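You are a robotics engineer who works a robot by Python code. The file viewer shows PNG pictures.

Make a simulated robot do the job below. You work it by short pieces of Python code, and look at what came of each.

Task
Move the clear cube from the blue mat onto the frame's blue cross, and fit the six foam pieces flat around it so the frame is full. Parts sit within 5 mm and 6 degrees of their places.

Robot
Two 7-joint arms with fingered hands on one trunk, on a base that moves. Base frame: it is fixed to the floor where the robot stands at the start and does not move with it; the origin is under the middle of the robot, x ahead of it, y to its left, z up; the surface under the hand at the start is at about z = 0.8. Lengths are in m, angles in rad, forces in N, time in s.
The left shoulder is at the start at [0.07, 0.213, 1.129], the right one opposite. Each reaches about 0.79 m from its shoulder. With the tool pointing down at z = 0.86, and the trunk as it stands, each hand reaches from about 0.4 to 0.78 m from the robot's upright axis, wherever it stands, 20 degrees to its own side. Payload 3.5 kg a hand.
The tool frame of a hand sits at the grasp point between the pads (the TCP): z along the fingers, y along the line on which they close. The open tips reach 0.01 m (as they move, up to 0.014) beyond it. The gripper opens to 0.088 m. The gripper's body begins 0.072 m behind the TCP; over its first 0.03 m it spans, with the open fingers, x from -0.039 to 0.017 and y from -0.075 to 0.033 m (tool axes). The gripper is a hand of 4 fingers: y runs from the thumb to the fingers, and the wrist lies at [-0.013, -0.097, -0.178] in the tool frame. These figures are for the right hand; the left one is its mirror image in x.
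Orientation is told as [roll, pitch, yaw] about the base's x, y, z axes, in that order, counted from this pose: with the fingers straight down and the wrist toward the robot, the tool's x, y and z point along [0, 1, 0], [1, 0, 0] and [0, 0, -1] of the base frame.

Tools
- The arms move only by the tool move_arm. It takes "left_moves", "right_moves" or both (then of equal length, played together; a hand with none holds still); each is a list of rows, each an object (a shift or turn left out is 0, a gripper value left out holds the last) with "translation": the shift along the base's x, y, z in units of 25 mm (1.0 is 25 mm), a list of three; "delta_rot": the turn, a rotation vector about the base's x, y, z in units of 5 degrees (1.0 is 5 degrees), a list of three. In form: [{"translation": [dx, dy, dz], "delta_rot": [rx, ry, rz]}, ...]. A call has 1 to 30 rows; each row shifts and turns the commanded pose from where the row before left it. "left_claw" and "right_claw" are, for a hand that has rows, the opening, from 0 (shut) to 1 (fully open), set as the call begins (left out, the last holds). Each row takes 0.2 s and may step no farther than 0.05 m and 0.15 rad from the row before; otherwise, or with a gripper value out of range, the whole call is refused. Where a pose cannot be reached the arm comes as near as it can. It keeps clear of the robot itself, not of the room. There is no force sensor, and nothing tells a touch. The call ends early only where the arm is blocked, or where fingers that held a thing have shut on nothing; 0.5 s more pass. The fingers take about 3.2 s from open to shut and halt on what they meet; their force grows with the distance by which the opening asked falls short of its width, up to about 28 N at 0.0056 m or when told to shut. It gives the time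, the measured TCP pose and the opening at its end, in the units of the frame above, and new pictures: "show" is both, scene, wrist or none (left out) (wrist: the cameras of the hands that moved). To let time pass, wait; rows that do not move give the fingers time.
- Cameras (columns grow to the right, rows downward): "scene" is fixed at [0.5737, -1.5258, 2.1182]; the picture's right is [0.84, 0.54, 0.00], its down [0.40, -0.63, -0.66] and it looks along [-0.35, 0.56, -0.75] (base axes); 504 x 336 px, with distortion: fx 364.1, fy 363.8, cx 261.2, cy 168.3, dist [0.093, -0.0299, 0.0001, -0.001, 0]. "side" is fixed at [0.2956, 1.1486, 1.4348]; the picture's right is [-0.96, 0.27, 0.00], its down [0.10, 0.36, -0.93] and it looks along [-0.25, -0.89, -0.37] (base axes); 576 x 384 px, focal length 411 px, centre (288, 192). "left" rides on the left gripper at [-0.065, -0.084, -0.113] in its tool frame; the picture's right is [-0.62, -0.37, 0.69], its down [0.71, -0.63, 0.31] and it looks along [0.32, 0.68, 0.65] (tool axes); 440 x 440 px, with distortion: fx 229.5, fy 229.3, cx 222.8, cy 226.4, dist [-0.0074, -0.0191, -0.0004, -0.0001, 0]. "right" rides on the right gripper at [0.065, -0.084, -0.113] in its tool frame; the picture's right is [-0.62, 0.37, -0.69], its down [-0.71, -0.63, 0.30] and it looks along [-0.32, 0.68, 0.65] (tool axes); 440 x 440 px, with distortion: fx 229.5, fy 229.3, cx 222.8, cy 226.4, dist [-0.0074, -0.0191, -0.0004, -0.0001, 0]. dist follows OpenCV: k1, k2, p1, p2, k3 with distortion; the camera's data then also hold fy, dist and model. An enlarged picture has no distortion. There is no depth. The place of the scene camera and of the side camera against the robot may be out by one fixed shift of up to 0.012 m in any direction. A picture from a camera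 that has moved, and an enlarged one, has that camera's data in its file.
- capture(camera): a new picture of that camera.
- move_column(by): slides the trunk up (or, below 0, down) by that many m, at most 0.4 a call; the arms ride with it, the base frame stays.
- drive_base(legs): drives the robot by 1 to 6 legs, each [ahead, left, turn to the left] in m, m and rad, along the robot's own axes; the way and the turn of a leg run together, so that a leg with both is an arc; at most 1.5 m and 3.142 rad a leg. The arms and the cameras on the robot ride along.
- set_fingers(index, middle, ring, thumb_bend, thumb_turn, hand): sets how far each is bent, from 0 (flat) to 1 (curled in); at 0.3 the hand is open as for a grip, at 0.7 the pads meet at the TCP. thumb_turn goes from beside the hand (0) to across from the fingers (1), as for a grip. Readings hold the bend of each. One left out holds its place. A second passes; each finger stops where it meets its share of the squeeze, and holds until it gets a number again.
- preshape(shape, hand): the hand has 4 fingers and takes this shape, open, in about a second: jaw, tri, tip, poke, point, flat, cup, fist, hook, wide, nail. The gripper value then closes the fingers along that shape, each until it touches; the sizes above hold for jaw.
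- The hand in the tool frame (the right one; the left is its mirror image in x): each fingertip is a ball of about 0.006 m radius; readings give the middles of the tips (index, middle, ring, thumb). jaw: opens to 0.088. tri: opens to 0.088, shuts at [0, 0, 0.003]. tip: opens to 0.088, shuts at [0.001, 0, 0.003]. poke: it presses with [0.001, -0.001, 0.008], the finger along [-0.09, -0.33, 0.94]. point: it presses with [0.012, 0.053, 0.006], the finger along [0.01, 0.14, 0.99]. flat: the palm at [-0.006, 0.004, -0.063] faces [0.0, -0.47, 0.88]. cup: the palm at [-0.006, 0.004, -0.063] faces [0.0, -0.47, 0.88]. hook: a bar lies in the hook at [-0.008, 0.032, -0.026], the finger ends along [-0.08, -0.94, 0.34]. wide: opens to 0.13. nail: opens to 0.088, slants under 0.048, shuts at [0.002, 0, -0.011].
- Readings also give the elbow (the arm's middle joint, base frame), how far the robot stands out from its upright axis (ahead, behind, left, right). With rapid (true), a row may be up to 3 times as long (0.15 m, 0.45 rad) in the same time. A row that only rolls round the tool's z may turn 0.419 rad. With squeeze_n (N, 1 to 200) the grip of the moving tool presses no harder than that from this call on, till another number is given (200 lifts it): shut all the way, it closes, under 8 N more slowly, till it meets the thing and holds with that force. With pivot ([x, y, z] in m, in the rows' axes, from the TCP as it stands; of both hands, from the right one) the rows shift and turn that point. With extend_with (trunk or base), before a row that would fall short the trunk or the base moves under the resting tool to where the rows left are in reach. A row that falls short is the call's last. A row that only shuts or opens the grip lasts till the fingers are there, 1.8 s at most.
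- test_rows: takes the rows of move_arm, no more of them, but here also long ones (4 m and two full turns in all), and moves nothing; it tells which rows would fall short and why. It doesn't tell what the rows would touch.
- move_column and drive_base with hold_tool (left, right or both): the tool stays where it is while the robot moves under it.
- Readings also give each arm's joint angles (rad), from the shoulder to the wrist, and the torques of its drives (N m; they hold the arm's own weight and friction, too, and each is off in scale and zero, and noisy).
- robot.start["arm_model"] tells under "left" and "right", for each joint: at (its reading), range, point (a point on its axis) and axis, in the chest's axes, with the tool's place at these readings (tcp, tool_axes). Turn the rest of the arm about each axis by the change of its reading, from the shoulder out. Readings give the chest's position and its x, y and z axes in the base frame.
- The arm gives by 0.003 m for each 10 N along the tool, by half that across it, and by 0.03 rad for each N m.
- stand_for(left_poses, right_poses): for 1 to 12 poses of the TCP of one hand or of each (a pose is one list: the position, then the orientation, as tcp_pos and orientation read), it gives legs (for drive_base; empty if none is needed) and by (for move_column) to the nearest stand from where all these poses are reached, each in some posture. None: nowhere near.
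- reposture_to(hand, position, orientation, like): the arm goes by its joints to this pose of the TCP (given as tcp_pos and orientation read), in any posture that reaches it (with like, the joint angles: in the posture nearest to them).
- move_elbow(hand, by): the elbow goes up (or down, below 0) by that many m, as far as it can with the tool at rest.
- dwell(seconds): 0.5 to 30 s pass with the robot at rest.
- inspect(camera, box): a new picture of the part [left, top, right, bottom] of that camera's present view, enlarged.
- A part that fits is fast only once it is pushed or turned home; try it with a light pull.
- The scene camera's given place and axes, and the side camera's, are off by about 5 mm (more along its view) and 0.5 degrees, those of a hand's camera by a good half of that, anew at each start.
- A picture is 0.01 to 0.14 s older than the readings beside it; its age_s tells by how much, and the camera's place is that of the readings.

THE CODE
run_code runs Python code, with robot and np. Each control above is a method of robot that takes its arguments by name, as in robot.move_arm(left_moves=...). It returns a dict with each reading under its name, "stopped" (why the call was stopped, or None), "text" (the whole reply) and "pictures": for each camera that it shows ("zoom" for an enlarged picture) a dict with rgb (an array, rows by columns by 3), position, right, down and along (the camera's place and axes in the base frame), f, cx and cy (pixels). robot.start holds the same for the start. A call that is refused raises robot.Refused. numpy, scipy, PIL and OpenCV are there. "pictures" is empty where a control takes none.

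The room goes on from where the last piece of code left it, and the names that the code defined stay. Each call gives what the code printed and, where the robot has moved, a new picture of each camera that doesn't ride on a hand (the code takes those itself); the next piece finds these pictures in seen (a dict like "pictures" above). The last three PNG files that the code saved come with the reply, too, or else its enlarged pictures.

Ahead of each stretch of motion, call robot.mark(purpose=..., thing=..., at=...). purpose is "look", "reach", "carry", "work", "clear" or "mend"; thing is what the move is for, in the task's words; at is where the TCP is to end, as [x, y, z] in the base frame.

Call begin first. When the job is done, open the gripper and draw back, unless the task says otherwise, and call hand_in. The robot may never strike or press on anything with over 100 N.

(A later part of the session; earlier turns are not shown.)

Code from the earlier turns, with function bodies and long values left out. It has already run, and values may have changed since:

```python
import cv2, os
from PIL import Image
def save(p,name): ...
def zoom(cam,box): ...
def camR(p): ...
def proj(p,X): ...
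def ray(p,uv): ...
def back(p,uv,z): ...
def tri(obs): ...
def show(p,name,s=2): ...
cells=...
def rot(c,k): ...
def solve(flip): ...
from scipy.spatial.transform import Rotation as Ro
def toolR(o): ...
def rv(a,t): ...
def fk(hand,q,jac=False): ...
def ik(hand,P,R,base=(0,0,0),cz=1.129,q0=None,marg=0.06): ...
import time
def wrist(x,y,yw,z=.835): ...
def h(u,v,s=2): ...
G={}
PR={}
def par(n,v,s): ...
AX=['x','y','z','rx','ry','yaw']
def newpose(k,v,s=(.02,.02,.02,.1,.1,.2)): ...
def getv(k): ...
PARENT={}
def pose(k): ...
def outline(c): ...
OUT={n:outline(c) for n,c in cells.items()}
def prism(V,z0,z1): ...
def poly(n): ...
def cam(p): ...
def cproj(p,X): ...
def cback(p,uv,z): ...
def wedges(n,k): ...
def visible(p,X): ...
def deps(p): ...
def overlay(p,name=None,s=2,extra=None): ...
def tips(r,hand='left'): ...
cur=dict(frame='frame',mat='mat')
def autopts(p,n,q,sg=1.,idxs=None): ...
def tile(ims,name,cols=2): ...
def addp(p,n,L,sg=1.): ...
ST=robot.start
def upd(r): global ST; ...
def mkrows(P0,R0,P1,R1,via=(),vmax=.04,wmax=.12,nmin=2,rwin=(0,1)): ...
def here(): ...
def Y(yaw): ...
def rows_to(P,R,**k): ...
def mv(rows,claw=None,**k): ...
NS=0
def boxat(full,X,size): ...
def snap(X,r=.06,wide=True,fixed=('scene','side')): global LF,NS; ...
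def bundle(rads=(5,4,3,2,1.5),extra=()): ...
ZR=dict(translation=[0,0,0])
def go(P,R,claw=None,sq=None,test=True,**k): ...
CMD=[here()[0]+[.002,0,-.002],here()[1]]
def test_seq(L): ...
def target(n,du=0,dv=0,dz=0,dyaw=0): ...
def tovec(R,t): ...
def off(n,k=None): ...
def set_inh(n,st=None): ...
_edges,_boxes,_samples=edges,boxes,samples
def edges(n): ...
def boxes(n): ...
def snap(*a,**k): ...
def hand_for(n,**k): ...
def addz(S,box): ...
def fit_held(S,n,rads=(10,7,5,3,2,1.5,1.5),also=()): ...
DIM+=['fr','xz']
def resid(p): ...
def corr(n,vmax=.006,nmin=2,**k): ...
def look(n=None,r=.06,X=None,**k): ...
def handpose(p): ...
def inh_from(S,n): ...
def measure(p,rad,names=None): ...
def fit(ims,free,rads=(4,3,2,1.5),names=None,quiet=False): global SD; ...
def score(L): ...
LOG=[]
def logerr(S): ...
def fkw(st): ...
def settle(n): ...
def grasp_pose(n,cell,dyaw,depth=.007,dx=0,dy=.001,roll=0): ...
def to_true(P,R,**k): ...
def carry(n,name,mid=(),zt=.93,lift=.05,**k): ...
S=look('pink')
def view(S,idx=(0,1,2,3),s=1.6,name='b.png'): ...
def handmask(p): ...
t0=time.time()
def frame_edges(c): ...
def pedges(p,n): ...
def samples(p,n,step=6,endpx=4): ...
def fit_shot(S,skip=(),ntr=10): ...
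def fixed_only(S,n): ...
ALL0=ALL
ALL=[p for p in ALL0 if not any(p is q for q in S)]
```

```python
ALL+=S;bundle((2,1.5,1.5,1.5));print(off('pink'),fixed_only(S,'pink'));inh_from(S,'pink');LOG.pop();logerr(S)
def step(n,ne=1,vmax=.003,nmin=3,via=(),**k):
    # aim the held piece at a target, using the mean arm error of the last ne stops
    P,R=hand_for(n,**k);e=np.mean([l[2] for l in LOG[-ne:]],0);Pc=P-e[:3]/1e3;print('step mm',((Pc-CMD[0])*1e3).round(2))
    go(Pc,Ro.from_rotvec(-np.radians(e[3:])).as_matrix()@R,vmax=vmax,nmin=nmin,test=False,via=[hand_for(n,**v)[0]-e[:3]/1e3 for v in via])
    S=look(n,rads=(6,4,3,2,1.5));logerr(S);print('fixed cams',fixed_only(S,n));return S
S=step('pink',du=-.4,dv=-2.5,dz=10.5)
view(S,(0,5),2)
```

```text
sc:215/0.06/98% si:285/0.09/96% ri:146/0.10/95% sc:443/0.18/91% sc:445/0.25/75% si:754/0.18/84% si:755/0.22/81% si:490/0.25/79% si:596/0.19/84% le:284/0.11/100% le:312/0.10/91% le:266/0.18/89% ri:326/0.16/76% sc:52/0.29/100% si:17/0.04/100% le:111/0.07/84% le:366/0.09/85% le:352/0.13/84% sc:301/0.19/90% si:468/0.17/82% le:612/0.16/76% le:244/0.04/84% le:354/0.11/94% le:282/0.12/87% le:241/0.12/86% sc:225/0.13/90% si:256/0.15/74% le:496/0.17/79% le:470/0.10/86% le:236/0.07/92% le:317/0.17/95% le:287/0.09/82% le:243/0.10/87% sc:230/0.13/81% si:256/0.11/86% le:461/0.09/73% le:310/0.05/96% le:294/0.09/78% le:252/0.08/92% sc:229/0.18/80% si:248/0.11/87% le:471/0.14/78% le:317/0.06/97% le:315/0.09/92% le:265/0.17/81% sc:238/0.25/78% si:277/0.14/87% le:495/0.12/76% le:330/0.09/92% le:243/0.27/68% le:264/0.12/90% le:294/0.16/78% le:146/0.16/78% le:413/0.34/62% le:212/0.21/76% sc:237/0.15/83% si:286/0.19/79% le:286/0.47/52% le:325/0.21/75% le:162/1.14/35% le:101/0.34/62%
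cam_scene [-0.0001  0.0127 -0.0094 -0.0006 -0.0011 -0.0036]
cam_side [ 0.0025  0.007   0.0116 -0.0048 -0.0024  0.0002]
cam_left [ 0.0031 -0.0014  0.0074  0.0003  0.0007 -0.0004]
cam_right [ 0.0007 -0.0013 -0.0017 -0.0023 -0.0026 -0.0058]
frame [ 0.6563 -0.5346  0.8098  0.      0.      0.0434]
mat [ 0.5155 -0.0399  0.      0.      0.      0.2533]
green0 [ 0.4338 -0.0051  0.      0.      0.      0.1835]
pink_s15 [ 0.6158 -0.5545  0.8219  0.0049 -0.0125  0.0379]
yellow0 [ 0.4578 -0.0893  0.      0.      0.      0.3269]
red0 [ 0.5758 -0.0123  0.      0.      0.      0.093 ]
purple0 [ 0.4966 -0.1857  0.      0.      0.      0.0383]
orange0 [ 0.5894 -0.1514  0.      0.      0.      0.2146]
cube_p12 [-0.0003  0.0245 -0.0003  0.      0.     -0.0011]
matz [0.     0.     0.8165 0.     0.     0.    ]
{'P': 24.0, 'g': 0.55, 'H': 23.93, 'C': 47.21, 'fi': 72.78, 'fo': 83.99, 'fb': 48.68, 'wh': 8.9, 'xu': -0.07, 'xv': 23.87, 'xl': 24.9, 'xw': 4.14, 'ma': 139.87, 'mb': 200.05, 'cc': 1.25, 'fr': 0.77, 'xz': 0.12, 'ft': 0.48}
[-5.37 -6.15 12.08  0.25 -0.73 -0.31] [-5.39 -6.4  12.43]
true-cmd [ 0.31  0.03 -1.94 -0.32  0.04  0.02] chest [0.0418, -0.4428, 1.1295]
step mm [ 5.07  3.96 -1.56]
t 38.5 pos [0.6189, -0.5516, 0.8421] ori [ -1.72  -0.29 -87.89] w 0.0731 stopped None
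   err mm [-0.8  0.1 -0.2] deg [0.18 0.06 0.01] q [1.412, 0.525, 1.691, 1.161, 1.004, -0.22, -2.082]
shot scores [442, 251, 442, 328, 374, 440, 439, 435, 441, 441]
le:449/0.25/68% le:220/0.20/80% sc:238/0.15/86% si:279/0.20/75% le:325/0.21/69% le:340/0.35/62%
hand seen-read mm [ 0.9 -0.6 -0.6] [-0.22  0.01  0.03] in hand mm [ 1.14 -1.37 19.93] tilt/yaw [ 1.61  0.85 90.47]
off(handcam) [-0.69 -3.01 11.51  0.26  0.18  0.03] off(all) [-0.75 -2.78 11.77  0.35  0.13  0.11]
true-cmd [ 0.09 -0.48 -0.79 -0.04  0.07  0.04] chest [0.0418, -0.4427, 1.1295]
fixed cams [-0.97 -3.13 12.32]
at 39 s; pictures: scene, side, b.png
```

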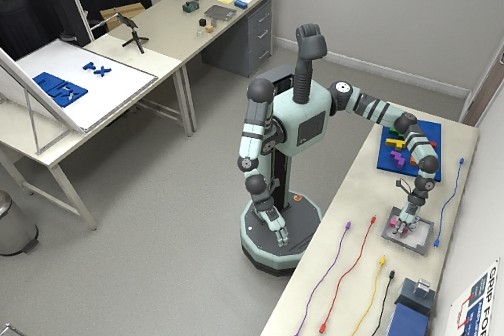

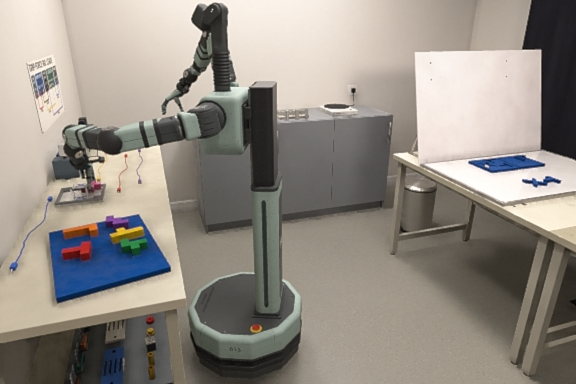

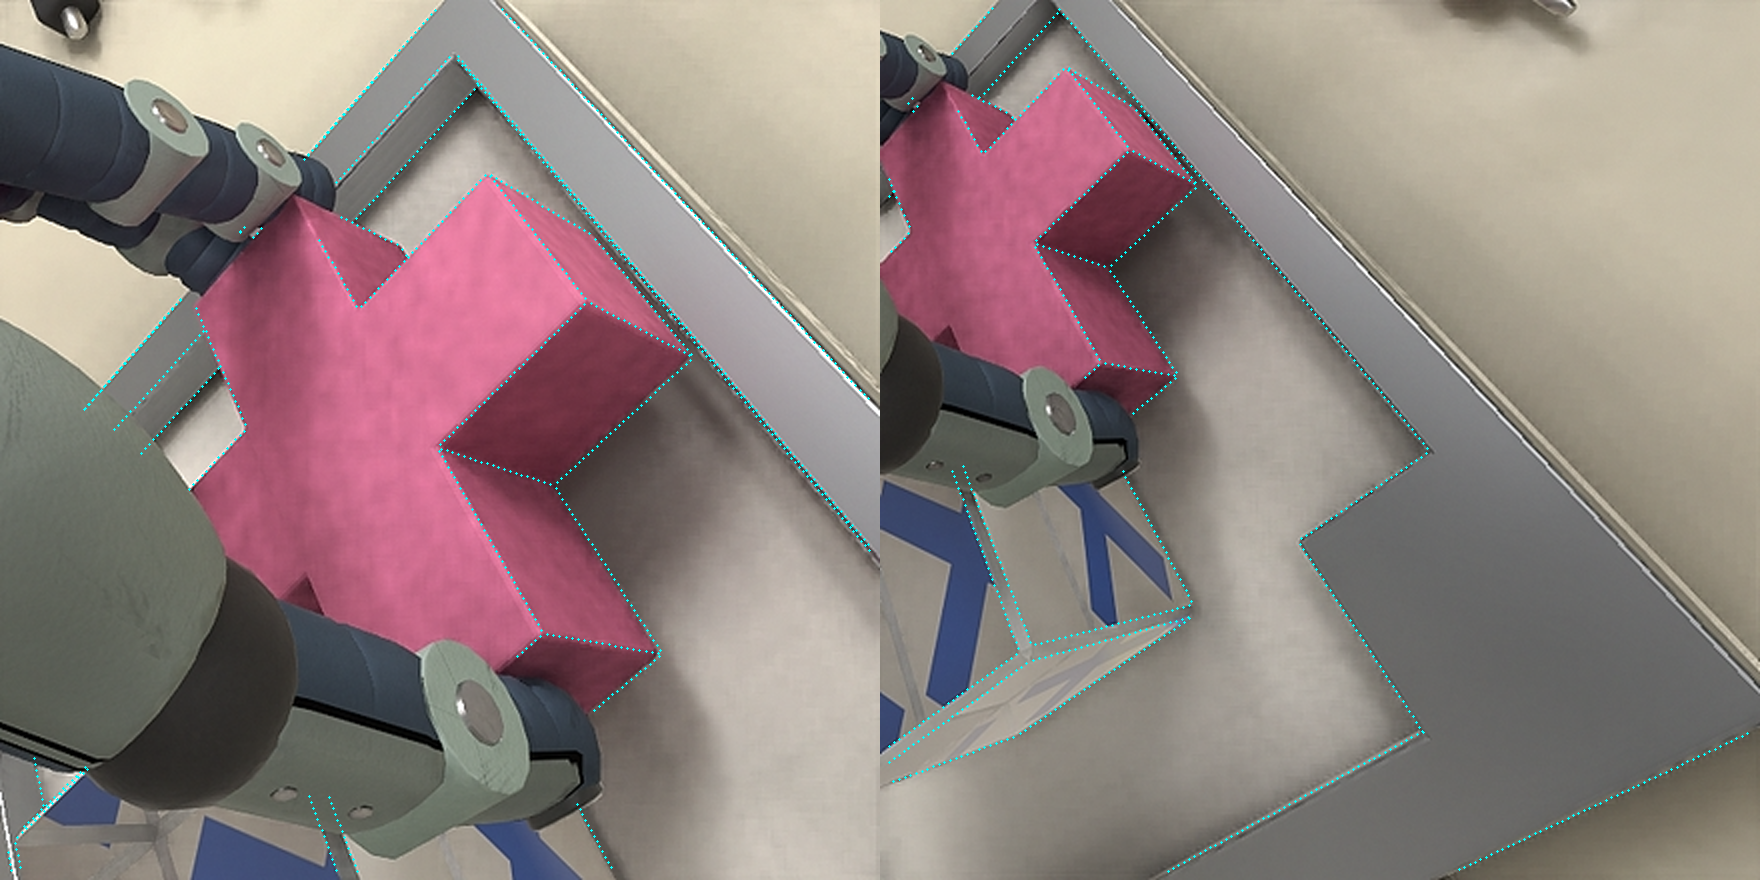

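```python
S=step('pink',du=.1,dv=0,dz=2,via=[dict(du=.15,dv=-2,dz=10)])
view(S,(0,2),2)
```

```text
step mm [ 0.68  2.93 -9.76]
t 40.1 pos [0.6204, -0.5488, 0.8337] ori [ -1.55  -0.92 -87.72] w 0.0741 stopped None
   err mm [ 0.  -0.   1.1] deg [-0.1   0.    0.29] q [1.395, 0.536, 1.686, 1.166, 0.979, -0.22, -2.093]
shot scores [456, 397, 456, 379, 369, 455, 457, 366, 456, 456]
le:436/0.28/66% le:216/0.19/80% sc:236/0.13/85% si:298/0.20/79% le:330/0.21/71% le:323/0.28/68%
hand seen-read mm [ 0.3 -0.4 -0.4] [-0.02  0.04 -0.05] in hand mm [-0.82 -1.26 19.48] tilt/yaw [-4.79  0.67 90.94]
off(handcam) [-1.57 -0.18  3.95 -0.25  6.38  0.63] off(all) [-1.63 -0.07  4.07 -0.2   6.38  0.63]
true-cmd [ 0.3  -0.42  0.78 -0.12  0.04  0.24] chest [0.0417, -0.4427, 1.1296]
fixed cams [-1.89 -0.41  4.62]
at 40 s; pictures: scene, side
```

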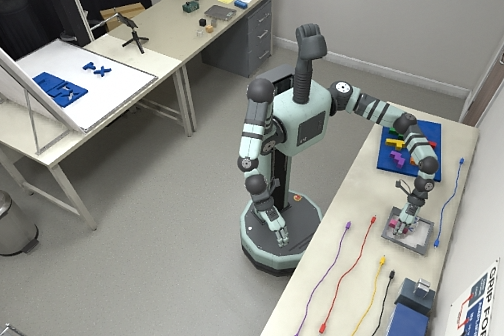

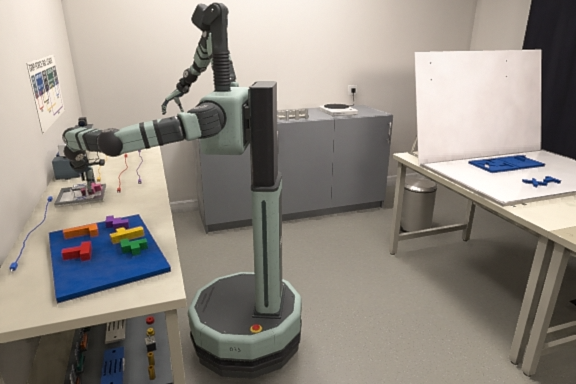

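```python
Rf,tf=pose('frame')
addz(S,boxat(LF,tf+Rf@[-.072,-.008,.009],74))
tile([overlay(S[0]),cv2.resize(S[6]['rgb'],None,fx=2,fy=2,interpolation=cv2.INTER_CUBIC),cv2.resize(S[2]['rgb'][60:280,130:350],None,fx=4,fy=4,interpolation=cv2.INTER_CUBIC),cv2.resize(S[3]['rgb'][90:310,150:370],None,fx=4,fy=4,interpolation=cv2.INTER_CUBIC)],'c.png')
```

```text
at 40 s; pictures: c.png
```

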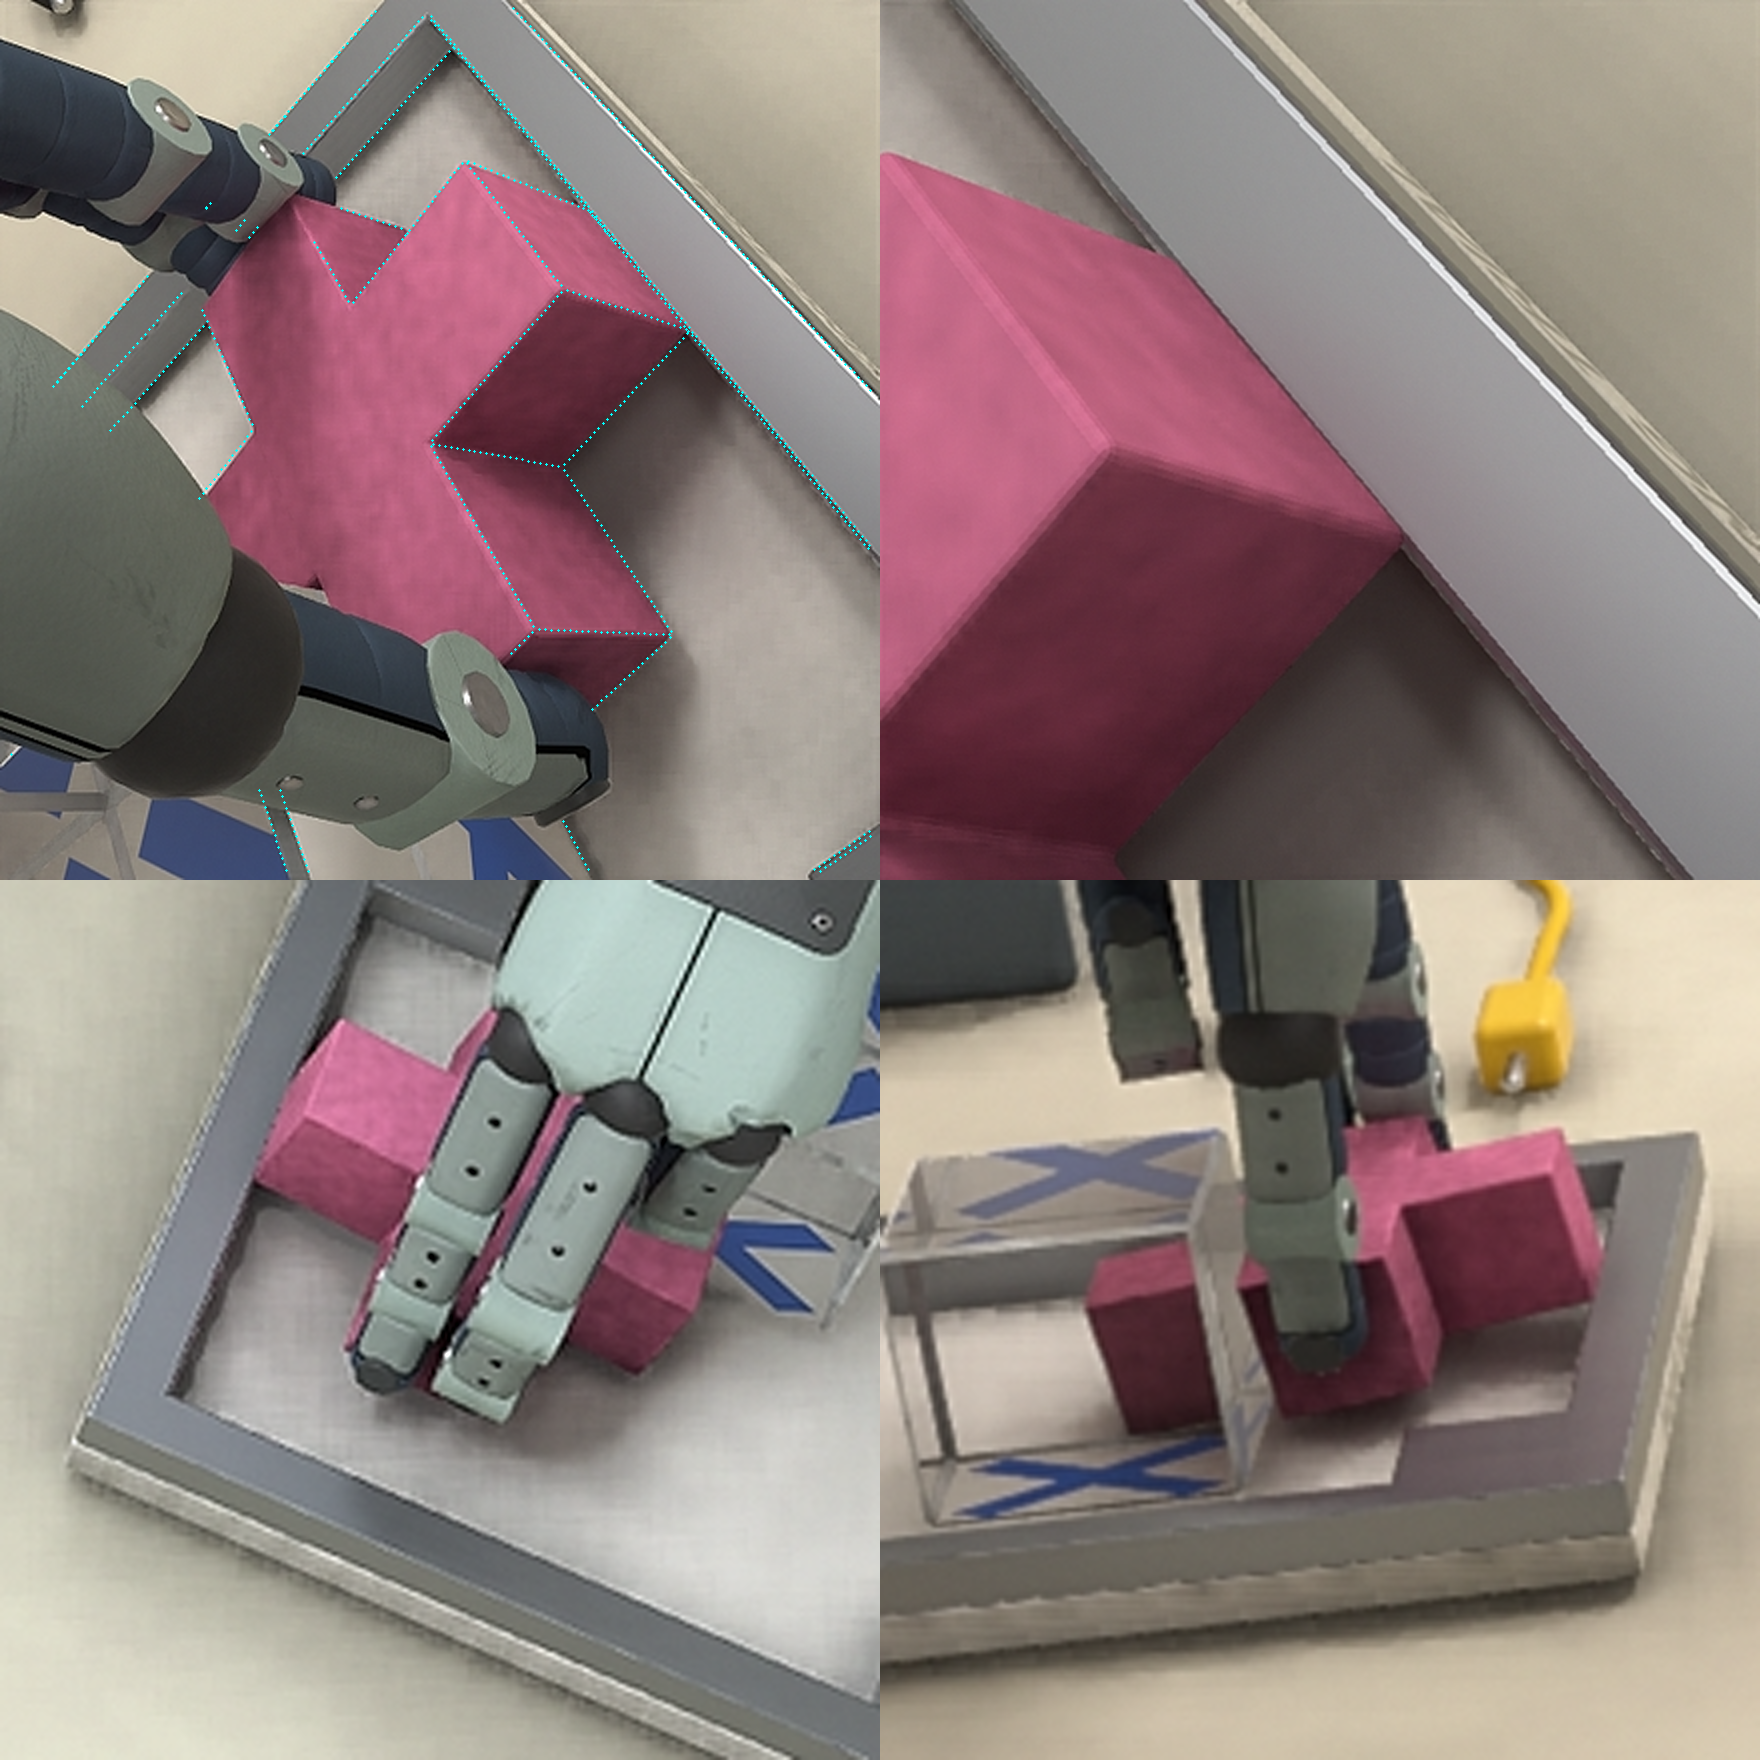

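```python
robot.mark(purpose="mend",thing="pink foam piece",at=(here()[0]+[0,0,.004]).tolist())
go(CMD[0]+[0,0,.0045],CMD[1],vmax=.003,nmin=3,test=False)
S=look('pink',rads=(14,10,7,5,3,2,1.5),also=[cur['cube']]);logerr(S);print(fixed_only(S,'pink'),off('cube'))
view(S,(0,3),2,'d.png')
```

```text
t 41.1 pos [0.6195, -0.5486, 0.8366] ori [ -1.55  -0.74 -87.83] w 0.0742 stopped None
   err mm [-0.9  0.2 -0.5] deg [0.07 0.01 0.18] q [1.401, 0.538, 1.686, 1.171, 0.986, -0.222, -2.087]
shot scores [427, 204, 426, 199, 425, 423, 426, 417, 427, 427]
le:426/0.32/62% le:216/0.20/81% sc:235/0.13/90% si:291/0.16/78% le:330/0.21/69% le:334/0.23/68%
hand seen-read mm [ 0.6 -0.1 -0.6] [0.05 0.13 0.05] in hand mm [-0.11 -1.88 19.99] tilt/yaw [-1.68  0.67 90.08]
off(handcam) [-1.43  1.07  5.89 -0.19  3.37 -0.24] off(all) [-1.5   1.16  6.24 -0.01  3.35 -0.22]
true-cmd [-0.27  0.09 -1.03  0.12  0.14  0.23] chest [0.0417, -0.4426, 1.1295]
[-1.65  0.9   6.6 ] [-0.08  0.32 -0.25  0.    0.    0.  ]
at 41 s; pictures: scene, side
```

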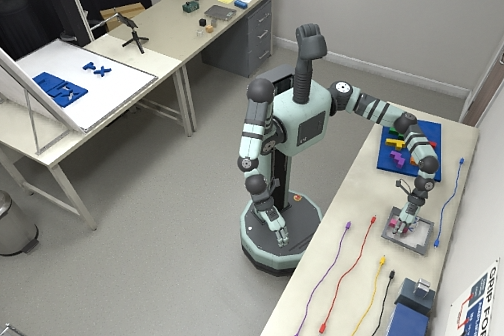

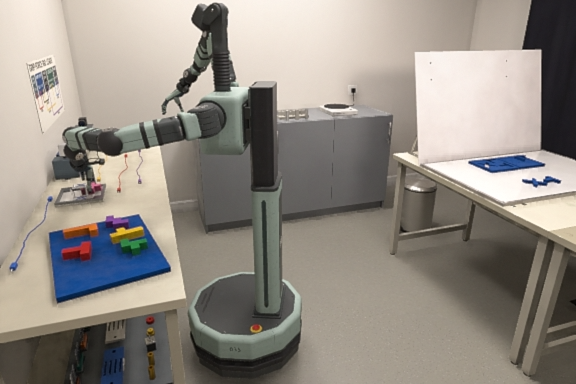

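```python
def tile(ims,name,cols=2):
    H_=max(i.shape[0] for i in ims);W_=max(i.shape[1] for i in ims);rows=(len(ims)+cols-1)//cols;o=np.zeros((H_*rows,W_*cols,3),np.uint8)
    for j,i in enumerate(ims):o[j//cols*H_:j//cols*H_+i.shape[0],j%cols*W_:j%cols*W_+i.shape[1]]=i
    f=min(1,1900/max(o.shape));Image.fromarray(cv2.resize(o,None,fx=f,fy=f,interpolation=cv2.INTER_AREA)).save(name)
go(CMD[0]+Rf@[.0008,-.0016,.0035],CMD[1],vmax=.003,nmin=3,test=False)
S=look('pink',rads=(14,10,7,5,3,2,1.5),also=[cur['cube']]);logerr(S);print(fixed_only(S,'pink'),off('cube'))
view(S,(0,3),1.5,'d.png')
```

```text
t 41.9 pos [0.6204, -0.5497, 0.8406] ori [ -1.55  -0.74 -87.83] w 0.0742 stopped None
   err mm [-0.8  0.6  0. ] deg [0.07 0.01 0.18] q [1.41, 0.532, 1.684, 1.164, 0.99, -0.225, -2.086]
shot scores [446, 209, 335, 165, 366, 445, 445, 447, 447, 446]
le:447/0.27/67% le:225/0.19/77% sc:234/0.14/88% si:283/0.17/78% le:330/0.21/67% le:347/0.24/66%
hand seen-read mm [ 0.9 -0.7 -1.1] [0.03 0.01 0.  ] in hand mm [ 0.96 -2.18 20.09] tilt/yaw [ 1.51  0.92 90.71]
off(handcam) [ 0.89 -0.61  9.42 -0.16 -0.25  0.23] off(all) [ 0.69 -0.31  9.57  0.21  0.05  0.38]
true-cmd [ 0.03 -0.05 -1.06  0.11  0.02  0.18] chest [0.0418, -0.4427, 1.1295]
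[ 0.54 -0.56  9.85] [ 0.06  0.22 -0.28  0.    0.    0.05]
at 42 s; pictures: scene, side, d.png
```

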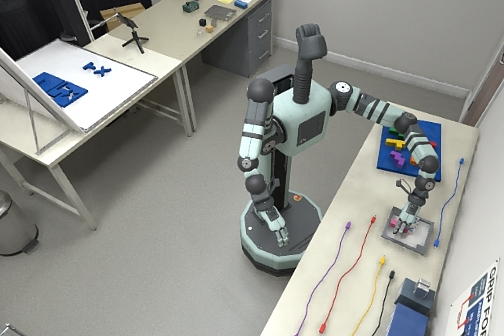

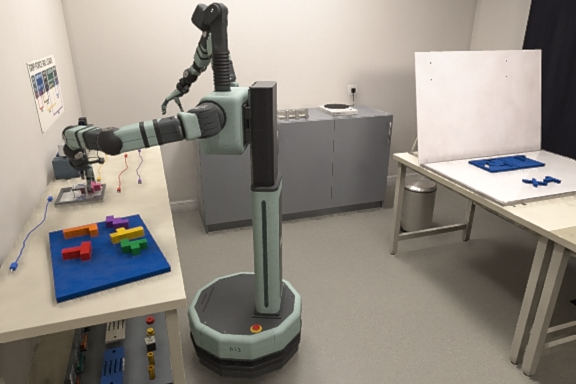

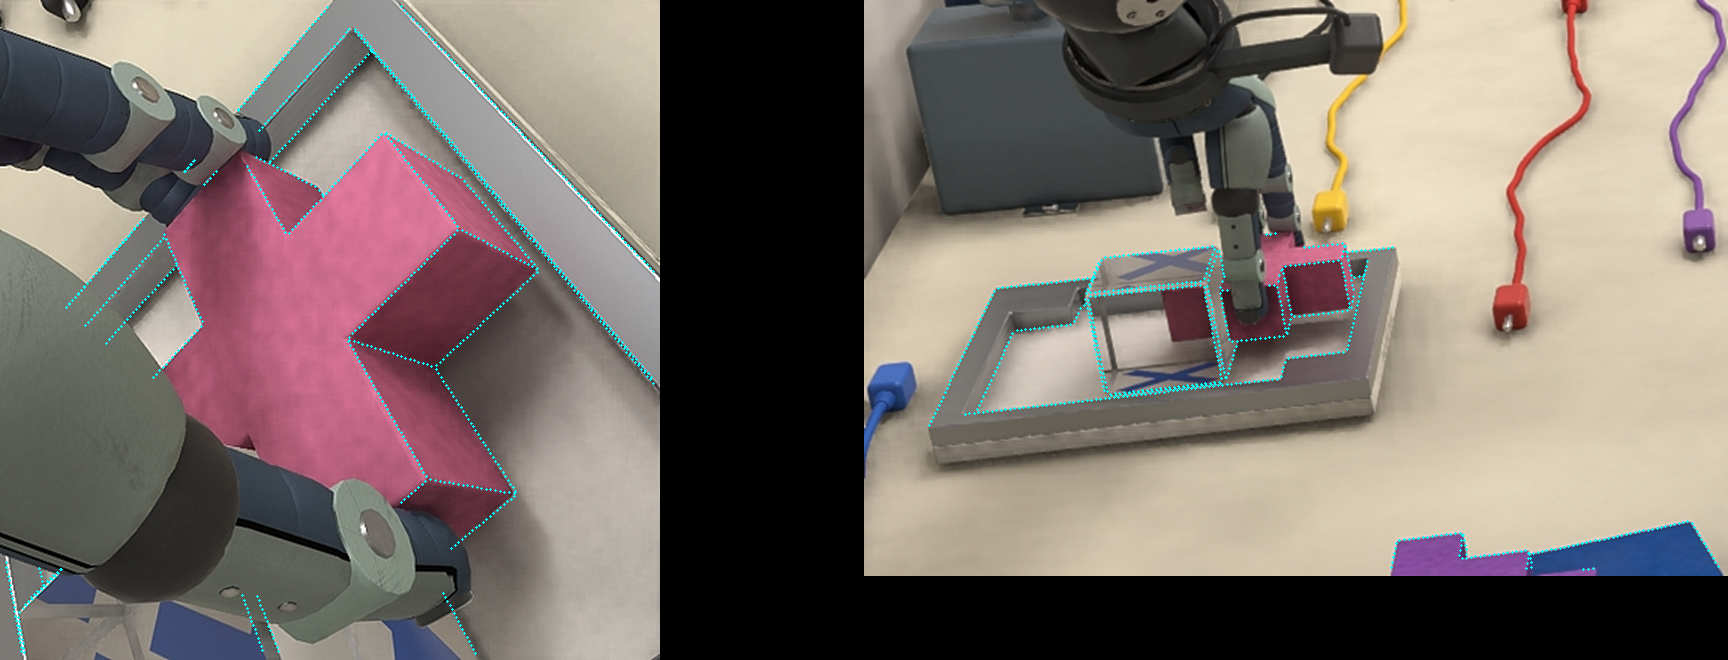

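```python
par('pr',.0009,.0002);DIM.append('pr')
def enorm(n):
    V=OUT[n][0];d=np.roll(V,-1,0)-V;d/=np.linalg.norm(d,axis=1,keepdims=True);m=np.c_[d[:,1],-d[:,0],0*d[:,0]];z=np.tile([0,0,1.],(len(V),1));dp=np.roll(d,1,0)
    cvx=(dp[:,0]*d[:,1]-dp[:,1]*d[:,0])>0
    return np.r_[m,m,m],np.r_[z,np.roll(m,1,0),-z],np.r_[np.ones(len(V)),cvx,np.ones(len(V))]
EN={n:enorm(n) for n in cells};_pedges=pedges
def pedges(p,n):
    if n not in cells:return _pedges(p,n)
    R,t=pose(p['objs'][n]);E=edges(n);n1,n2,cv_=EN[n];d=(cam(p)[1]-t)@R-E[:,0];a=(d*n1).sum(1);b=(d*n2).sum(1);hh=np.hypot(a,b);cr=a*b>0
    w1=np.where(cr,.7071,abs(b)/hh);w2=np.where(cr,.7071,abs(a)/hh);o=G['pr']*cv_[:,None]*((w1-1)[:,None]*n1+(w2-1)[:,None]*n2)
    return (E+o[:,None])@R.T+t,np.ones(len(E),bool),E@R.T+t
ALL+=S;bundle((2,1.5,1.5,1.5));print(off('pink'),fixed_only(S,'pink'));inh_from(S,'pink')
robot.mark(purpose="carry",thing="pink foam piece",at=hand_for('pink')[0].tolist())
assert 0<off('pink')[0]<1.1
go(CMD[0]+Rf@[-.0007,.0008,-.0104],CMD[1],vmax=.003,nmin=3,test=False)
settle('cube');PR[cur['cube']+'.z']=(-.0003,.0002)
S=look('pink',rads=(8,5,3,2,1.5),also=[cur['cube']]);logerr(S);print(fixed_only(S,'pink'),off('cube'))
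view(S,(0,3),1.5,'d.png')
```

```text
sc:214/0.07/96% si:283/0.09/96% ri:146/0.11/95% sc:441/0.16/92% sc:445/0.25/79% si:755/0.17/85% si:758/0.20/82% si:494/0.26/80% si:598/0.19/85% le:284/0.07/98% le:312/0.11/92% le:266/0.17/85% ri:327/0.21/80% sc:52/0.31/100% si:17/0.04/100% le:112/0.07/83% le:367/0.09/84% le:353/0.12/85% sc:302/0.19/89% si:470/0.16/83% le:615/0.17/78% le:247/0.04/83% le:355/0.10/95% le:288/0.11/89% le:243/0.12/86% sc:225/0.13/87% si:253/0.15/76% le:506/0.11/80% le:476/0.08/90% le:280/0.22/74% le:362/0.11/82% le:290/0.09/84% le:245/0.08/92% sc:229/0.15/79% si:254/0.10/84% le:464/0.09/74% le:310/0.05/92% le:301/0.10/80% le:251/0.07/93% sc:228/0.19/78% si:246/0.10/87% le:488/0.10/76% le:317/0.06/95% le:318/0.09/91% le:265/0.15/80% sc:239/0.19/79% si:276/0.13/88% le:499/0.12/78% le:331/0.10/94% le:241/0.32/68% le:265/0.11/91% le:295/0.20/86% le:146/0.22/80% le:413/0.35/62% le:212/0.20/81% sc:234/0.16/83% si:284/0.19/79% le:283/0.44/55% le:321/0.25/72% le:194/0.17/71% le:112/0.23/73% le:452/0.22/71% le:222/0.19/78% sc:236/0.16/81% si:282/0.23/74% le:334/0.17/73% le:347/0.32/66%
cam_scene [-0.0008  0.0117 -0.0089 -0.0003 -0.0015 -0.0041]
cam_side [ 0.0018  0.0071  0.0113 -0.0047 -0.0029  0.0001]
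cam_left [ 0.003  -0.0011  0.0075 -0.0004  0.0009 -0.0008]
cam_right [ 0.0005 -0.0013 -0.0019 -0.0021 -0.0026 -0.0061]
frame [ 0.656  -0.5344  0.8098  0.      0.      0.0428]
mat [ 0.5155 -0.0398  0.      0.      0.      0.2527]
green0 [ 0.4338 -0.0048  0.      0.      0.      0.1835]
pink_s19 [ 0.6214 -0.5484  0.8193 -0.0061 -0.0054  0.0468]
yellow0 [ 0.4578 -0.089   0.      0.      0.      0.3251]
red0 [ 0.5758 -0.0122  0.      0.      0.      0.0925]
purple0 [ 0.4965 -0.1854  0.      0.      0.      0.038 ]
orange0 [ 0.5893 -0.1512  0.      0.      0.      0.214 ]
cube_p12 [-0.0003  0.0244 -0.0004  0.      0.     -0.0012]
matz [0.     0.     0.8165 0.     0.     0.    ]
{'P': 24.0, 'g': 0.47, 'H': 24.04, 'C': 47.19, 'fi': 72.77, 'fo': 83.97, 'fb': 48.63, 'wh': 8.84, 'xu': -0.08, 'xv': 23.86, 'xl': 24.91, 'xw': 4.15, 'ma': 139.86, 'mb': 200.0, 'cc': 1.25, 'fr': 0.71, 'xz': 0.11, 'ft': 0.42, 'pr': 0.43}
[ 0.82 -0.52  9.5  -0.36 -0.29  0.23] [ 0.64 -0.9  10.04]
t 43.5 pos [0.6208, -0.5491, 0.8302] ori [ -1.49  -0.69 -87.89] w 0.0742 stopped None
   err mm [0.3 0.5 0. ] deg [ 0.13 -0.04  0.12] q [1.393, 0.534, 1.674, 1.162, 0.969, -0.223, -2.093]
shot scores [477, 212, 477, 212, 381, 476, 481, 386, 477, 477]
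le:425/0.21/69% le:219/0.17/82% sc:236/0.12/88% si:309/0.16/82% le:327/0.15/74% le:317/0.21/76%
hand seen-read mm [-1.  -0.2 -0.6] [-0.02  0.09  0.05] in hand mm [ 1.64 -1.49 19.87] tilt/yaw [ 2.24  0.43 91.18]
off(handcam) [ 0.33 -0.11 -0.23 -0.37 -0.66  0.89] off(all) [ 0.28 -0.1  -0.12 -0.28 -0.66  0.88]
true-cmd [-0.69  0.29 -0.54  0.11  0.05  0.17] chest [0.0418, -0.4426, 1.1295]
[ 0.04 -0.39  0.13] [ 0.04  0.23 -0.29  0.    0.    0.04]
at 44 s; pictures: scene, side, d.png
```

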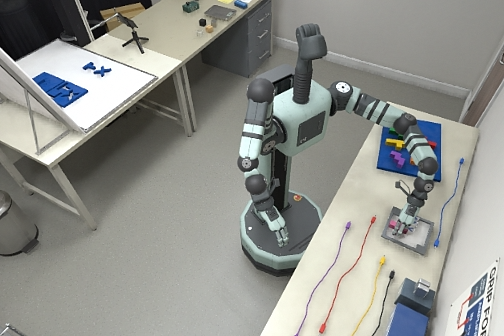

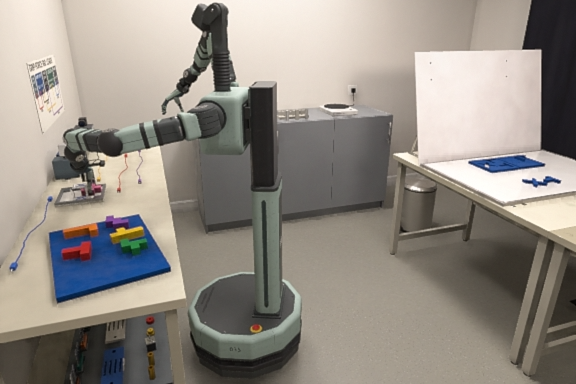

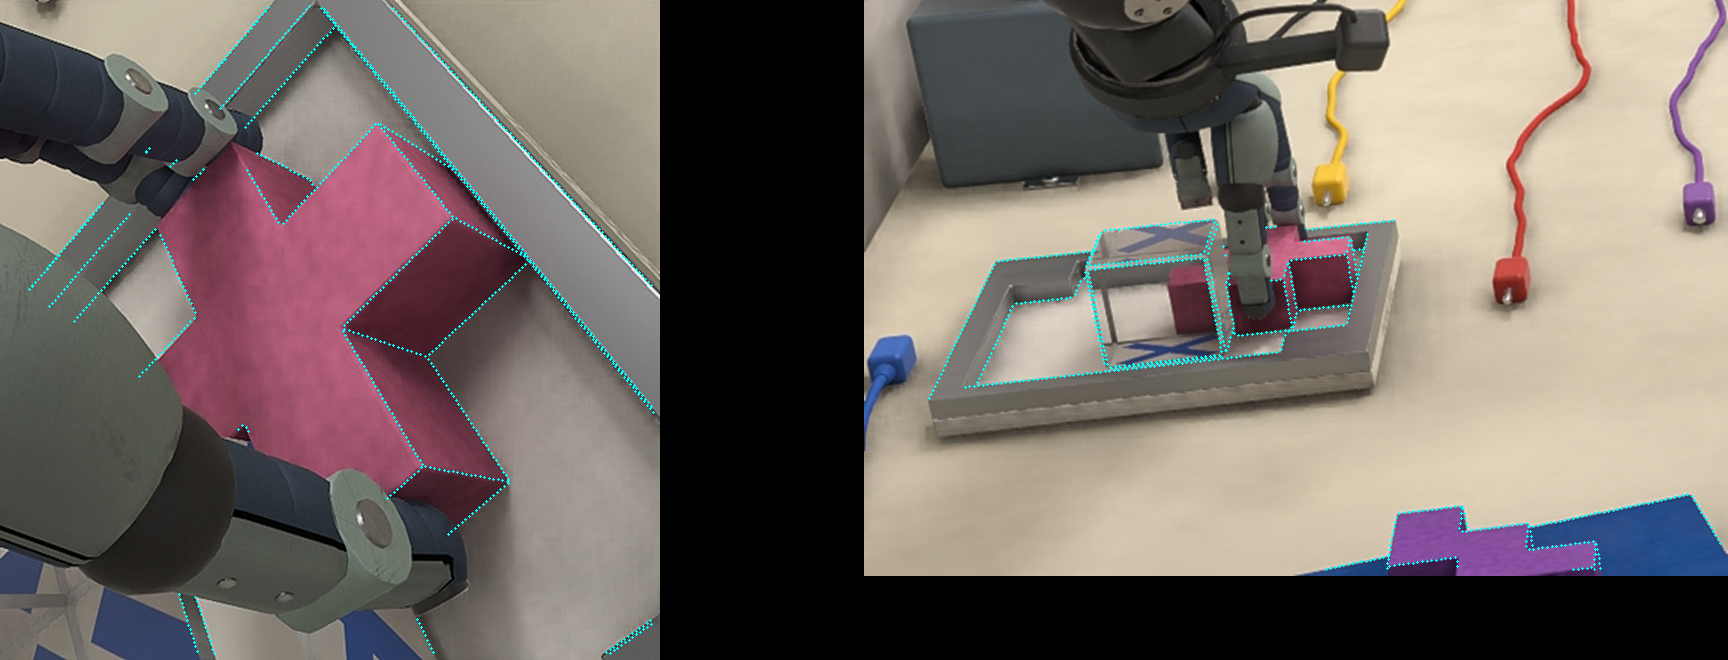

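```python
go(CMD[0]+Rf@[0,.0002,0],rv([0,0,1],np.radians(-.75))@CMD[1],nmin=2,test=False)
S=look('pink',rads=(8,5,3,2,1.5),also=[cur['cube']]);logerr(S);print(fixed_only(S,'pink'),off('cube'));show(S[2],'a.png',1)
```

```text
t 44.7 pos [0.6212, -0.5494, 0.8299] ori [ -1.49  -0.74 -88.81] w 0.0742 stopped None
   err mm [ 0.7 -0.  -0.3] deg [ 0.07 -0.05 -0.05] q [1.398, 0.524, 1.665, 1.143, 0.972, -0.241, -2.112]
shot scores [489, 215, 489, 218, 369, 489, 403, 490, 490, 489]
le:429/0.20/72% le:227/0.17/82% sc:234/0.15/88% si:303/0.16/81% le:334/0.16/73% le:326/0.22/74%
hand seen-read mm [-1.  -0.1 -0.5] [ 0.04  0.08 -0.  ] in hand mm [ 1.85 -1.54 19.75] tilt/yaw [ 2.37  0.44 90.73]
off(handcam) [ 0.88 -0.33 -0.25 -0.29 -0.8  -0.53] off(all) [ 0.86 -0.27 -0.2  -0.28 -0.8  -0.53]
true-cmd [-0.34 -0.08 -0.73  0.12  0.03 -0.05] chest [0.0417, -0.4426, 1.1295]
[ 0.65 -0.63  0.08] [ 0.01  0.29 -0.29  0.    0.    0.04]
at 45 s; pictures: scene, side, a.png
```

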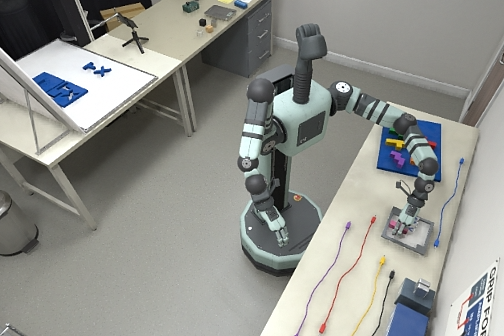

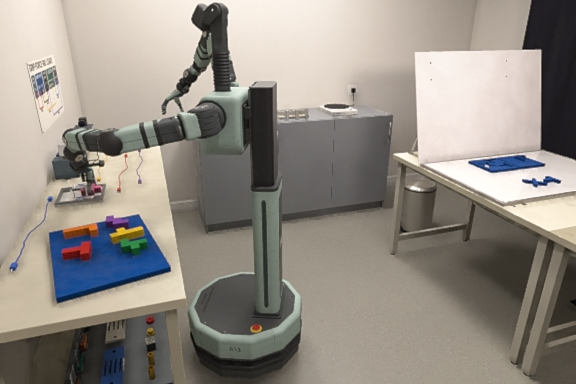

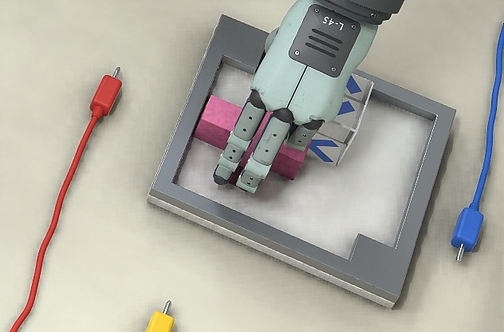

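```python
go(CMD[0]+Rf@[-.0002,.0005,0],rv([0,0,1],np.radians(.15))@CMD[1],nmin=2,test=False)
S=look('pink',rads=(8,5,3,2,1.5),also=[cur['cube']]);logerr(S);print(fixed_only(S,'pink'),off('cube'));show(S[2],'a.png',1)
```

```text
t 45.2 pos [0.6203, -0.5501, 0.8302] ori [ -1.49  -0.74 -88.81] w 0.0742 stopped None
   err mm [ 0.  -1.2  0. ] deg [ 0.07 -0.05 -0.2 ] q [1.398, 0.527, 1.665, 1.15, 0.97, -0.239, -2.11]
shot scores [495, 495, 495, 495, 366, 495, 474, 496, 495, 495]
le:416/0.18/74% le:219/0.17/80% sc:237/0.15/90% si:306/0.16/82% le:326/0.15/74% le:315/0.19/74%
hand seen-read mm [-1.2  0.6 -0.8] [ 0.04  0.09 -0.04] in hand mm [ 2.   -1.44 19.67] tilt/yaw [ 2.39  0.38 90.52]
off(handcam) [-0.02 -0.43 -0.3  -0.39 -0.82 -0.78] off(all) [-0.06 -0.37 -0.22 -0.34 -0.8  -0.78]
true-cmd [-1.16 -0.62 -0.82  0.11  0.05 -0.23] chest [0.0417, -0.4426, 1.1295]
[-0.25 -0.7   0.08] [ 0.02  0.29 -0.27  0.    0.    0.04]
at 45 s; pictures: scene, side, a.png
```

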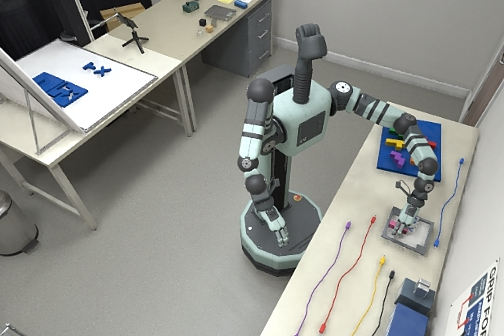

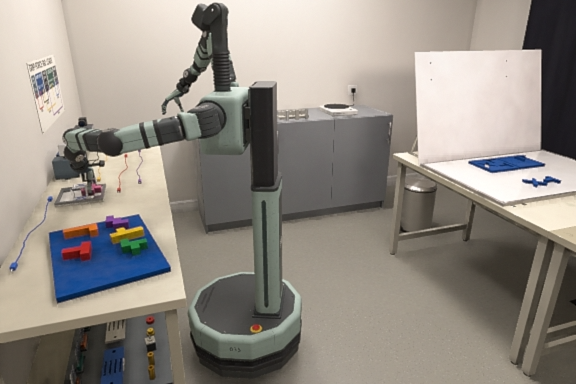

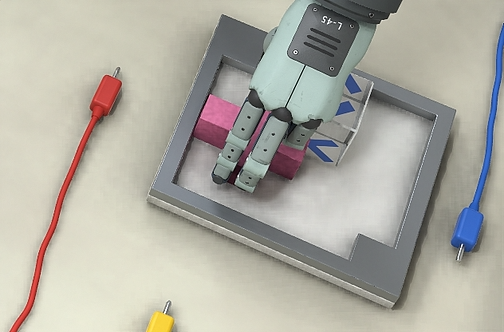

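```python
go(CMD[0]+Rf@[.0003,.0006,0],rv([0,0,1],np.radians(.45))@CMD[1],nmin=3,test=False)
S=look('pink',rads=(8,5,3,2,1.5),also=[cur['cube']]);logerr(S);print(fixed_only(S,'pink'),off('cube'));show(S[2],'a.png',1)
```

```text
t 45.9 pos [0.6202, -0.5476, 0.8301] ori [ -1.55  -0.69 -88.29] w 0.0742 stopped None
   err mm [-0.3  0.7 -0.1] deg [ 0.13  0.01 -0.13] q [1.395, 0.532, 1.669, 1.159, 0.969, -0.232, -2.101]
shot scores [480, 204, 480, 197, 476, 480, 472, 479, 480, 480]
le:423/0.21/75% le:220/0.17/80% sc:235/0.12/87% si:308/0.16/79% le:329/0.16/72% le:314/0.20/67%
hand seen-read mm [-1.1 -0.7 -0.8] [-0.03  0.05 -0.02] in hand mm [ 1.89 -1.38 19.6 ] tilt/yaw [ 2.44  0.42 90.51]
off(handcam) [-0.17  0.75 -0.26 -0.33 -0.84 -0.26] off(all) [-0.18  0.79 -0.22 -0.3  -0.83 -0.25]
true-cmd [-1.49 -0.03 -0.89  0.11  0.07 -0.15] chest [0.0415, -0.4426, 1.1295]
[-0.35  0.36  0.08] [ 0.02  0.3  -0.3   0.    0.    0.04]
at 46 s; pictures: scene, side, a.png
```

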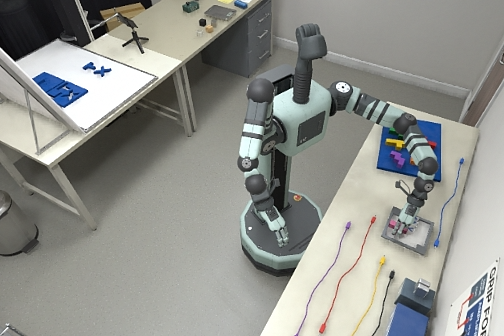

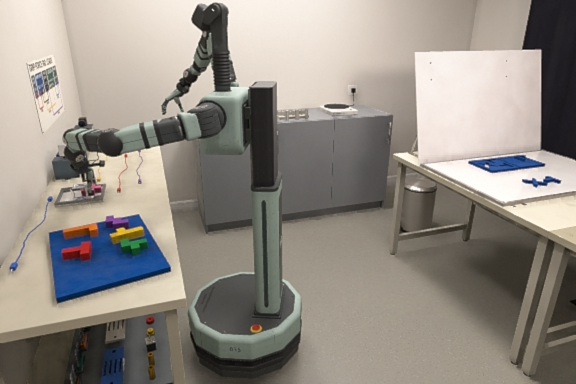

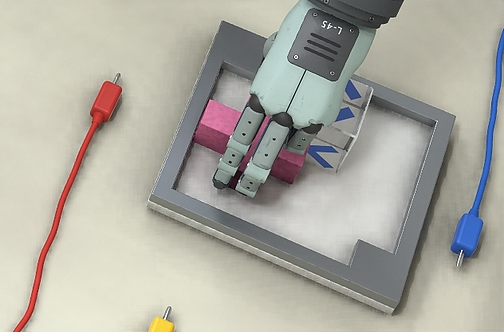

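```python
ALL+=S
PLACED=['cube']
def settle(n):
    v=tovec(*pose(cur[n]));Rf,tf=pose('frame');t=Rf.T@(np.array(v[:3])-tf);k='%s_p%d'%(n,NS+1)
    newpose(k,[t[0],t[1],-.0003,0,0,v[5]-G['frame.yaw']],[.0005,.0005,.0002,0,0,.01]);PARENT[k]='frame';cur[n]=k;return k
def check(X=None,rads=(5,3,2,1.5,1.5),skip=()):
    ks=[settle(n) for n in PLACED];S=look(X=X);fit_shot(S,skip)
    fit(S,ks[1:],rads=rads,names=PLACED[1:],quiet=True);fit(S,ks+[S[0]['shot']],rads=(2,1.5,1.5))
    for n in PLACED:print(n,off(n))
    return S
robot.mark(purpose="clear",thing="pink foam piece",at=(here()[0]+[0,0,.07]).tolist())
mv([ZR],claw=.97);print(ST['left_fingertips'])
PLACED.append('pink');S=check(skip=['pink']);view(S,s=1.4)
```

```text
t 47.6 pos [0.6204, -0.5488, 0.8289] ori [ -1.55  -0.69 -88.29] w 0.0816 stopped None
[[-0.0083, 0.0476, 0.0031], [0.0073, 0.0477, 0.0039], [0.021, -0.0044, -0.0471], [0.0001, -0.0483, 0.0024]]
shot scores [489, 319, 316, 318, 375, 478, 397, 488, 489, 489]
le:442/0.26/65% le:229/0.18/80% sc:239/0.16/89% si:306/0.16/83% le:337/0.17/71% le:322/0.28/67%
cube [ 0.01  0.31 -0.27  0.    0.    0.04]
pink [-0.38  1.13 -0.42  0.    0.   -0.45]
at 48 s; pictures: scene, side, b.png
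```

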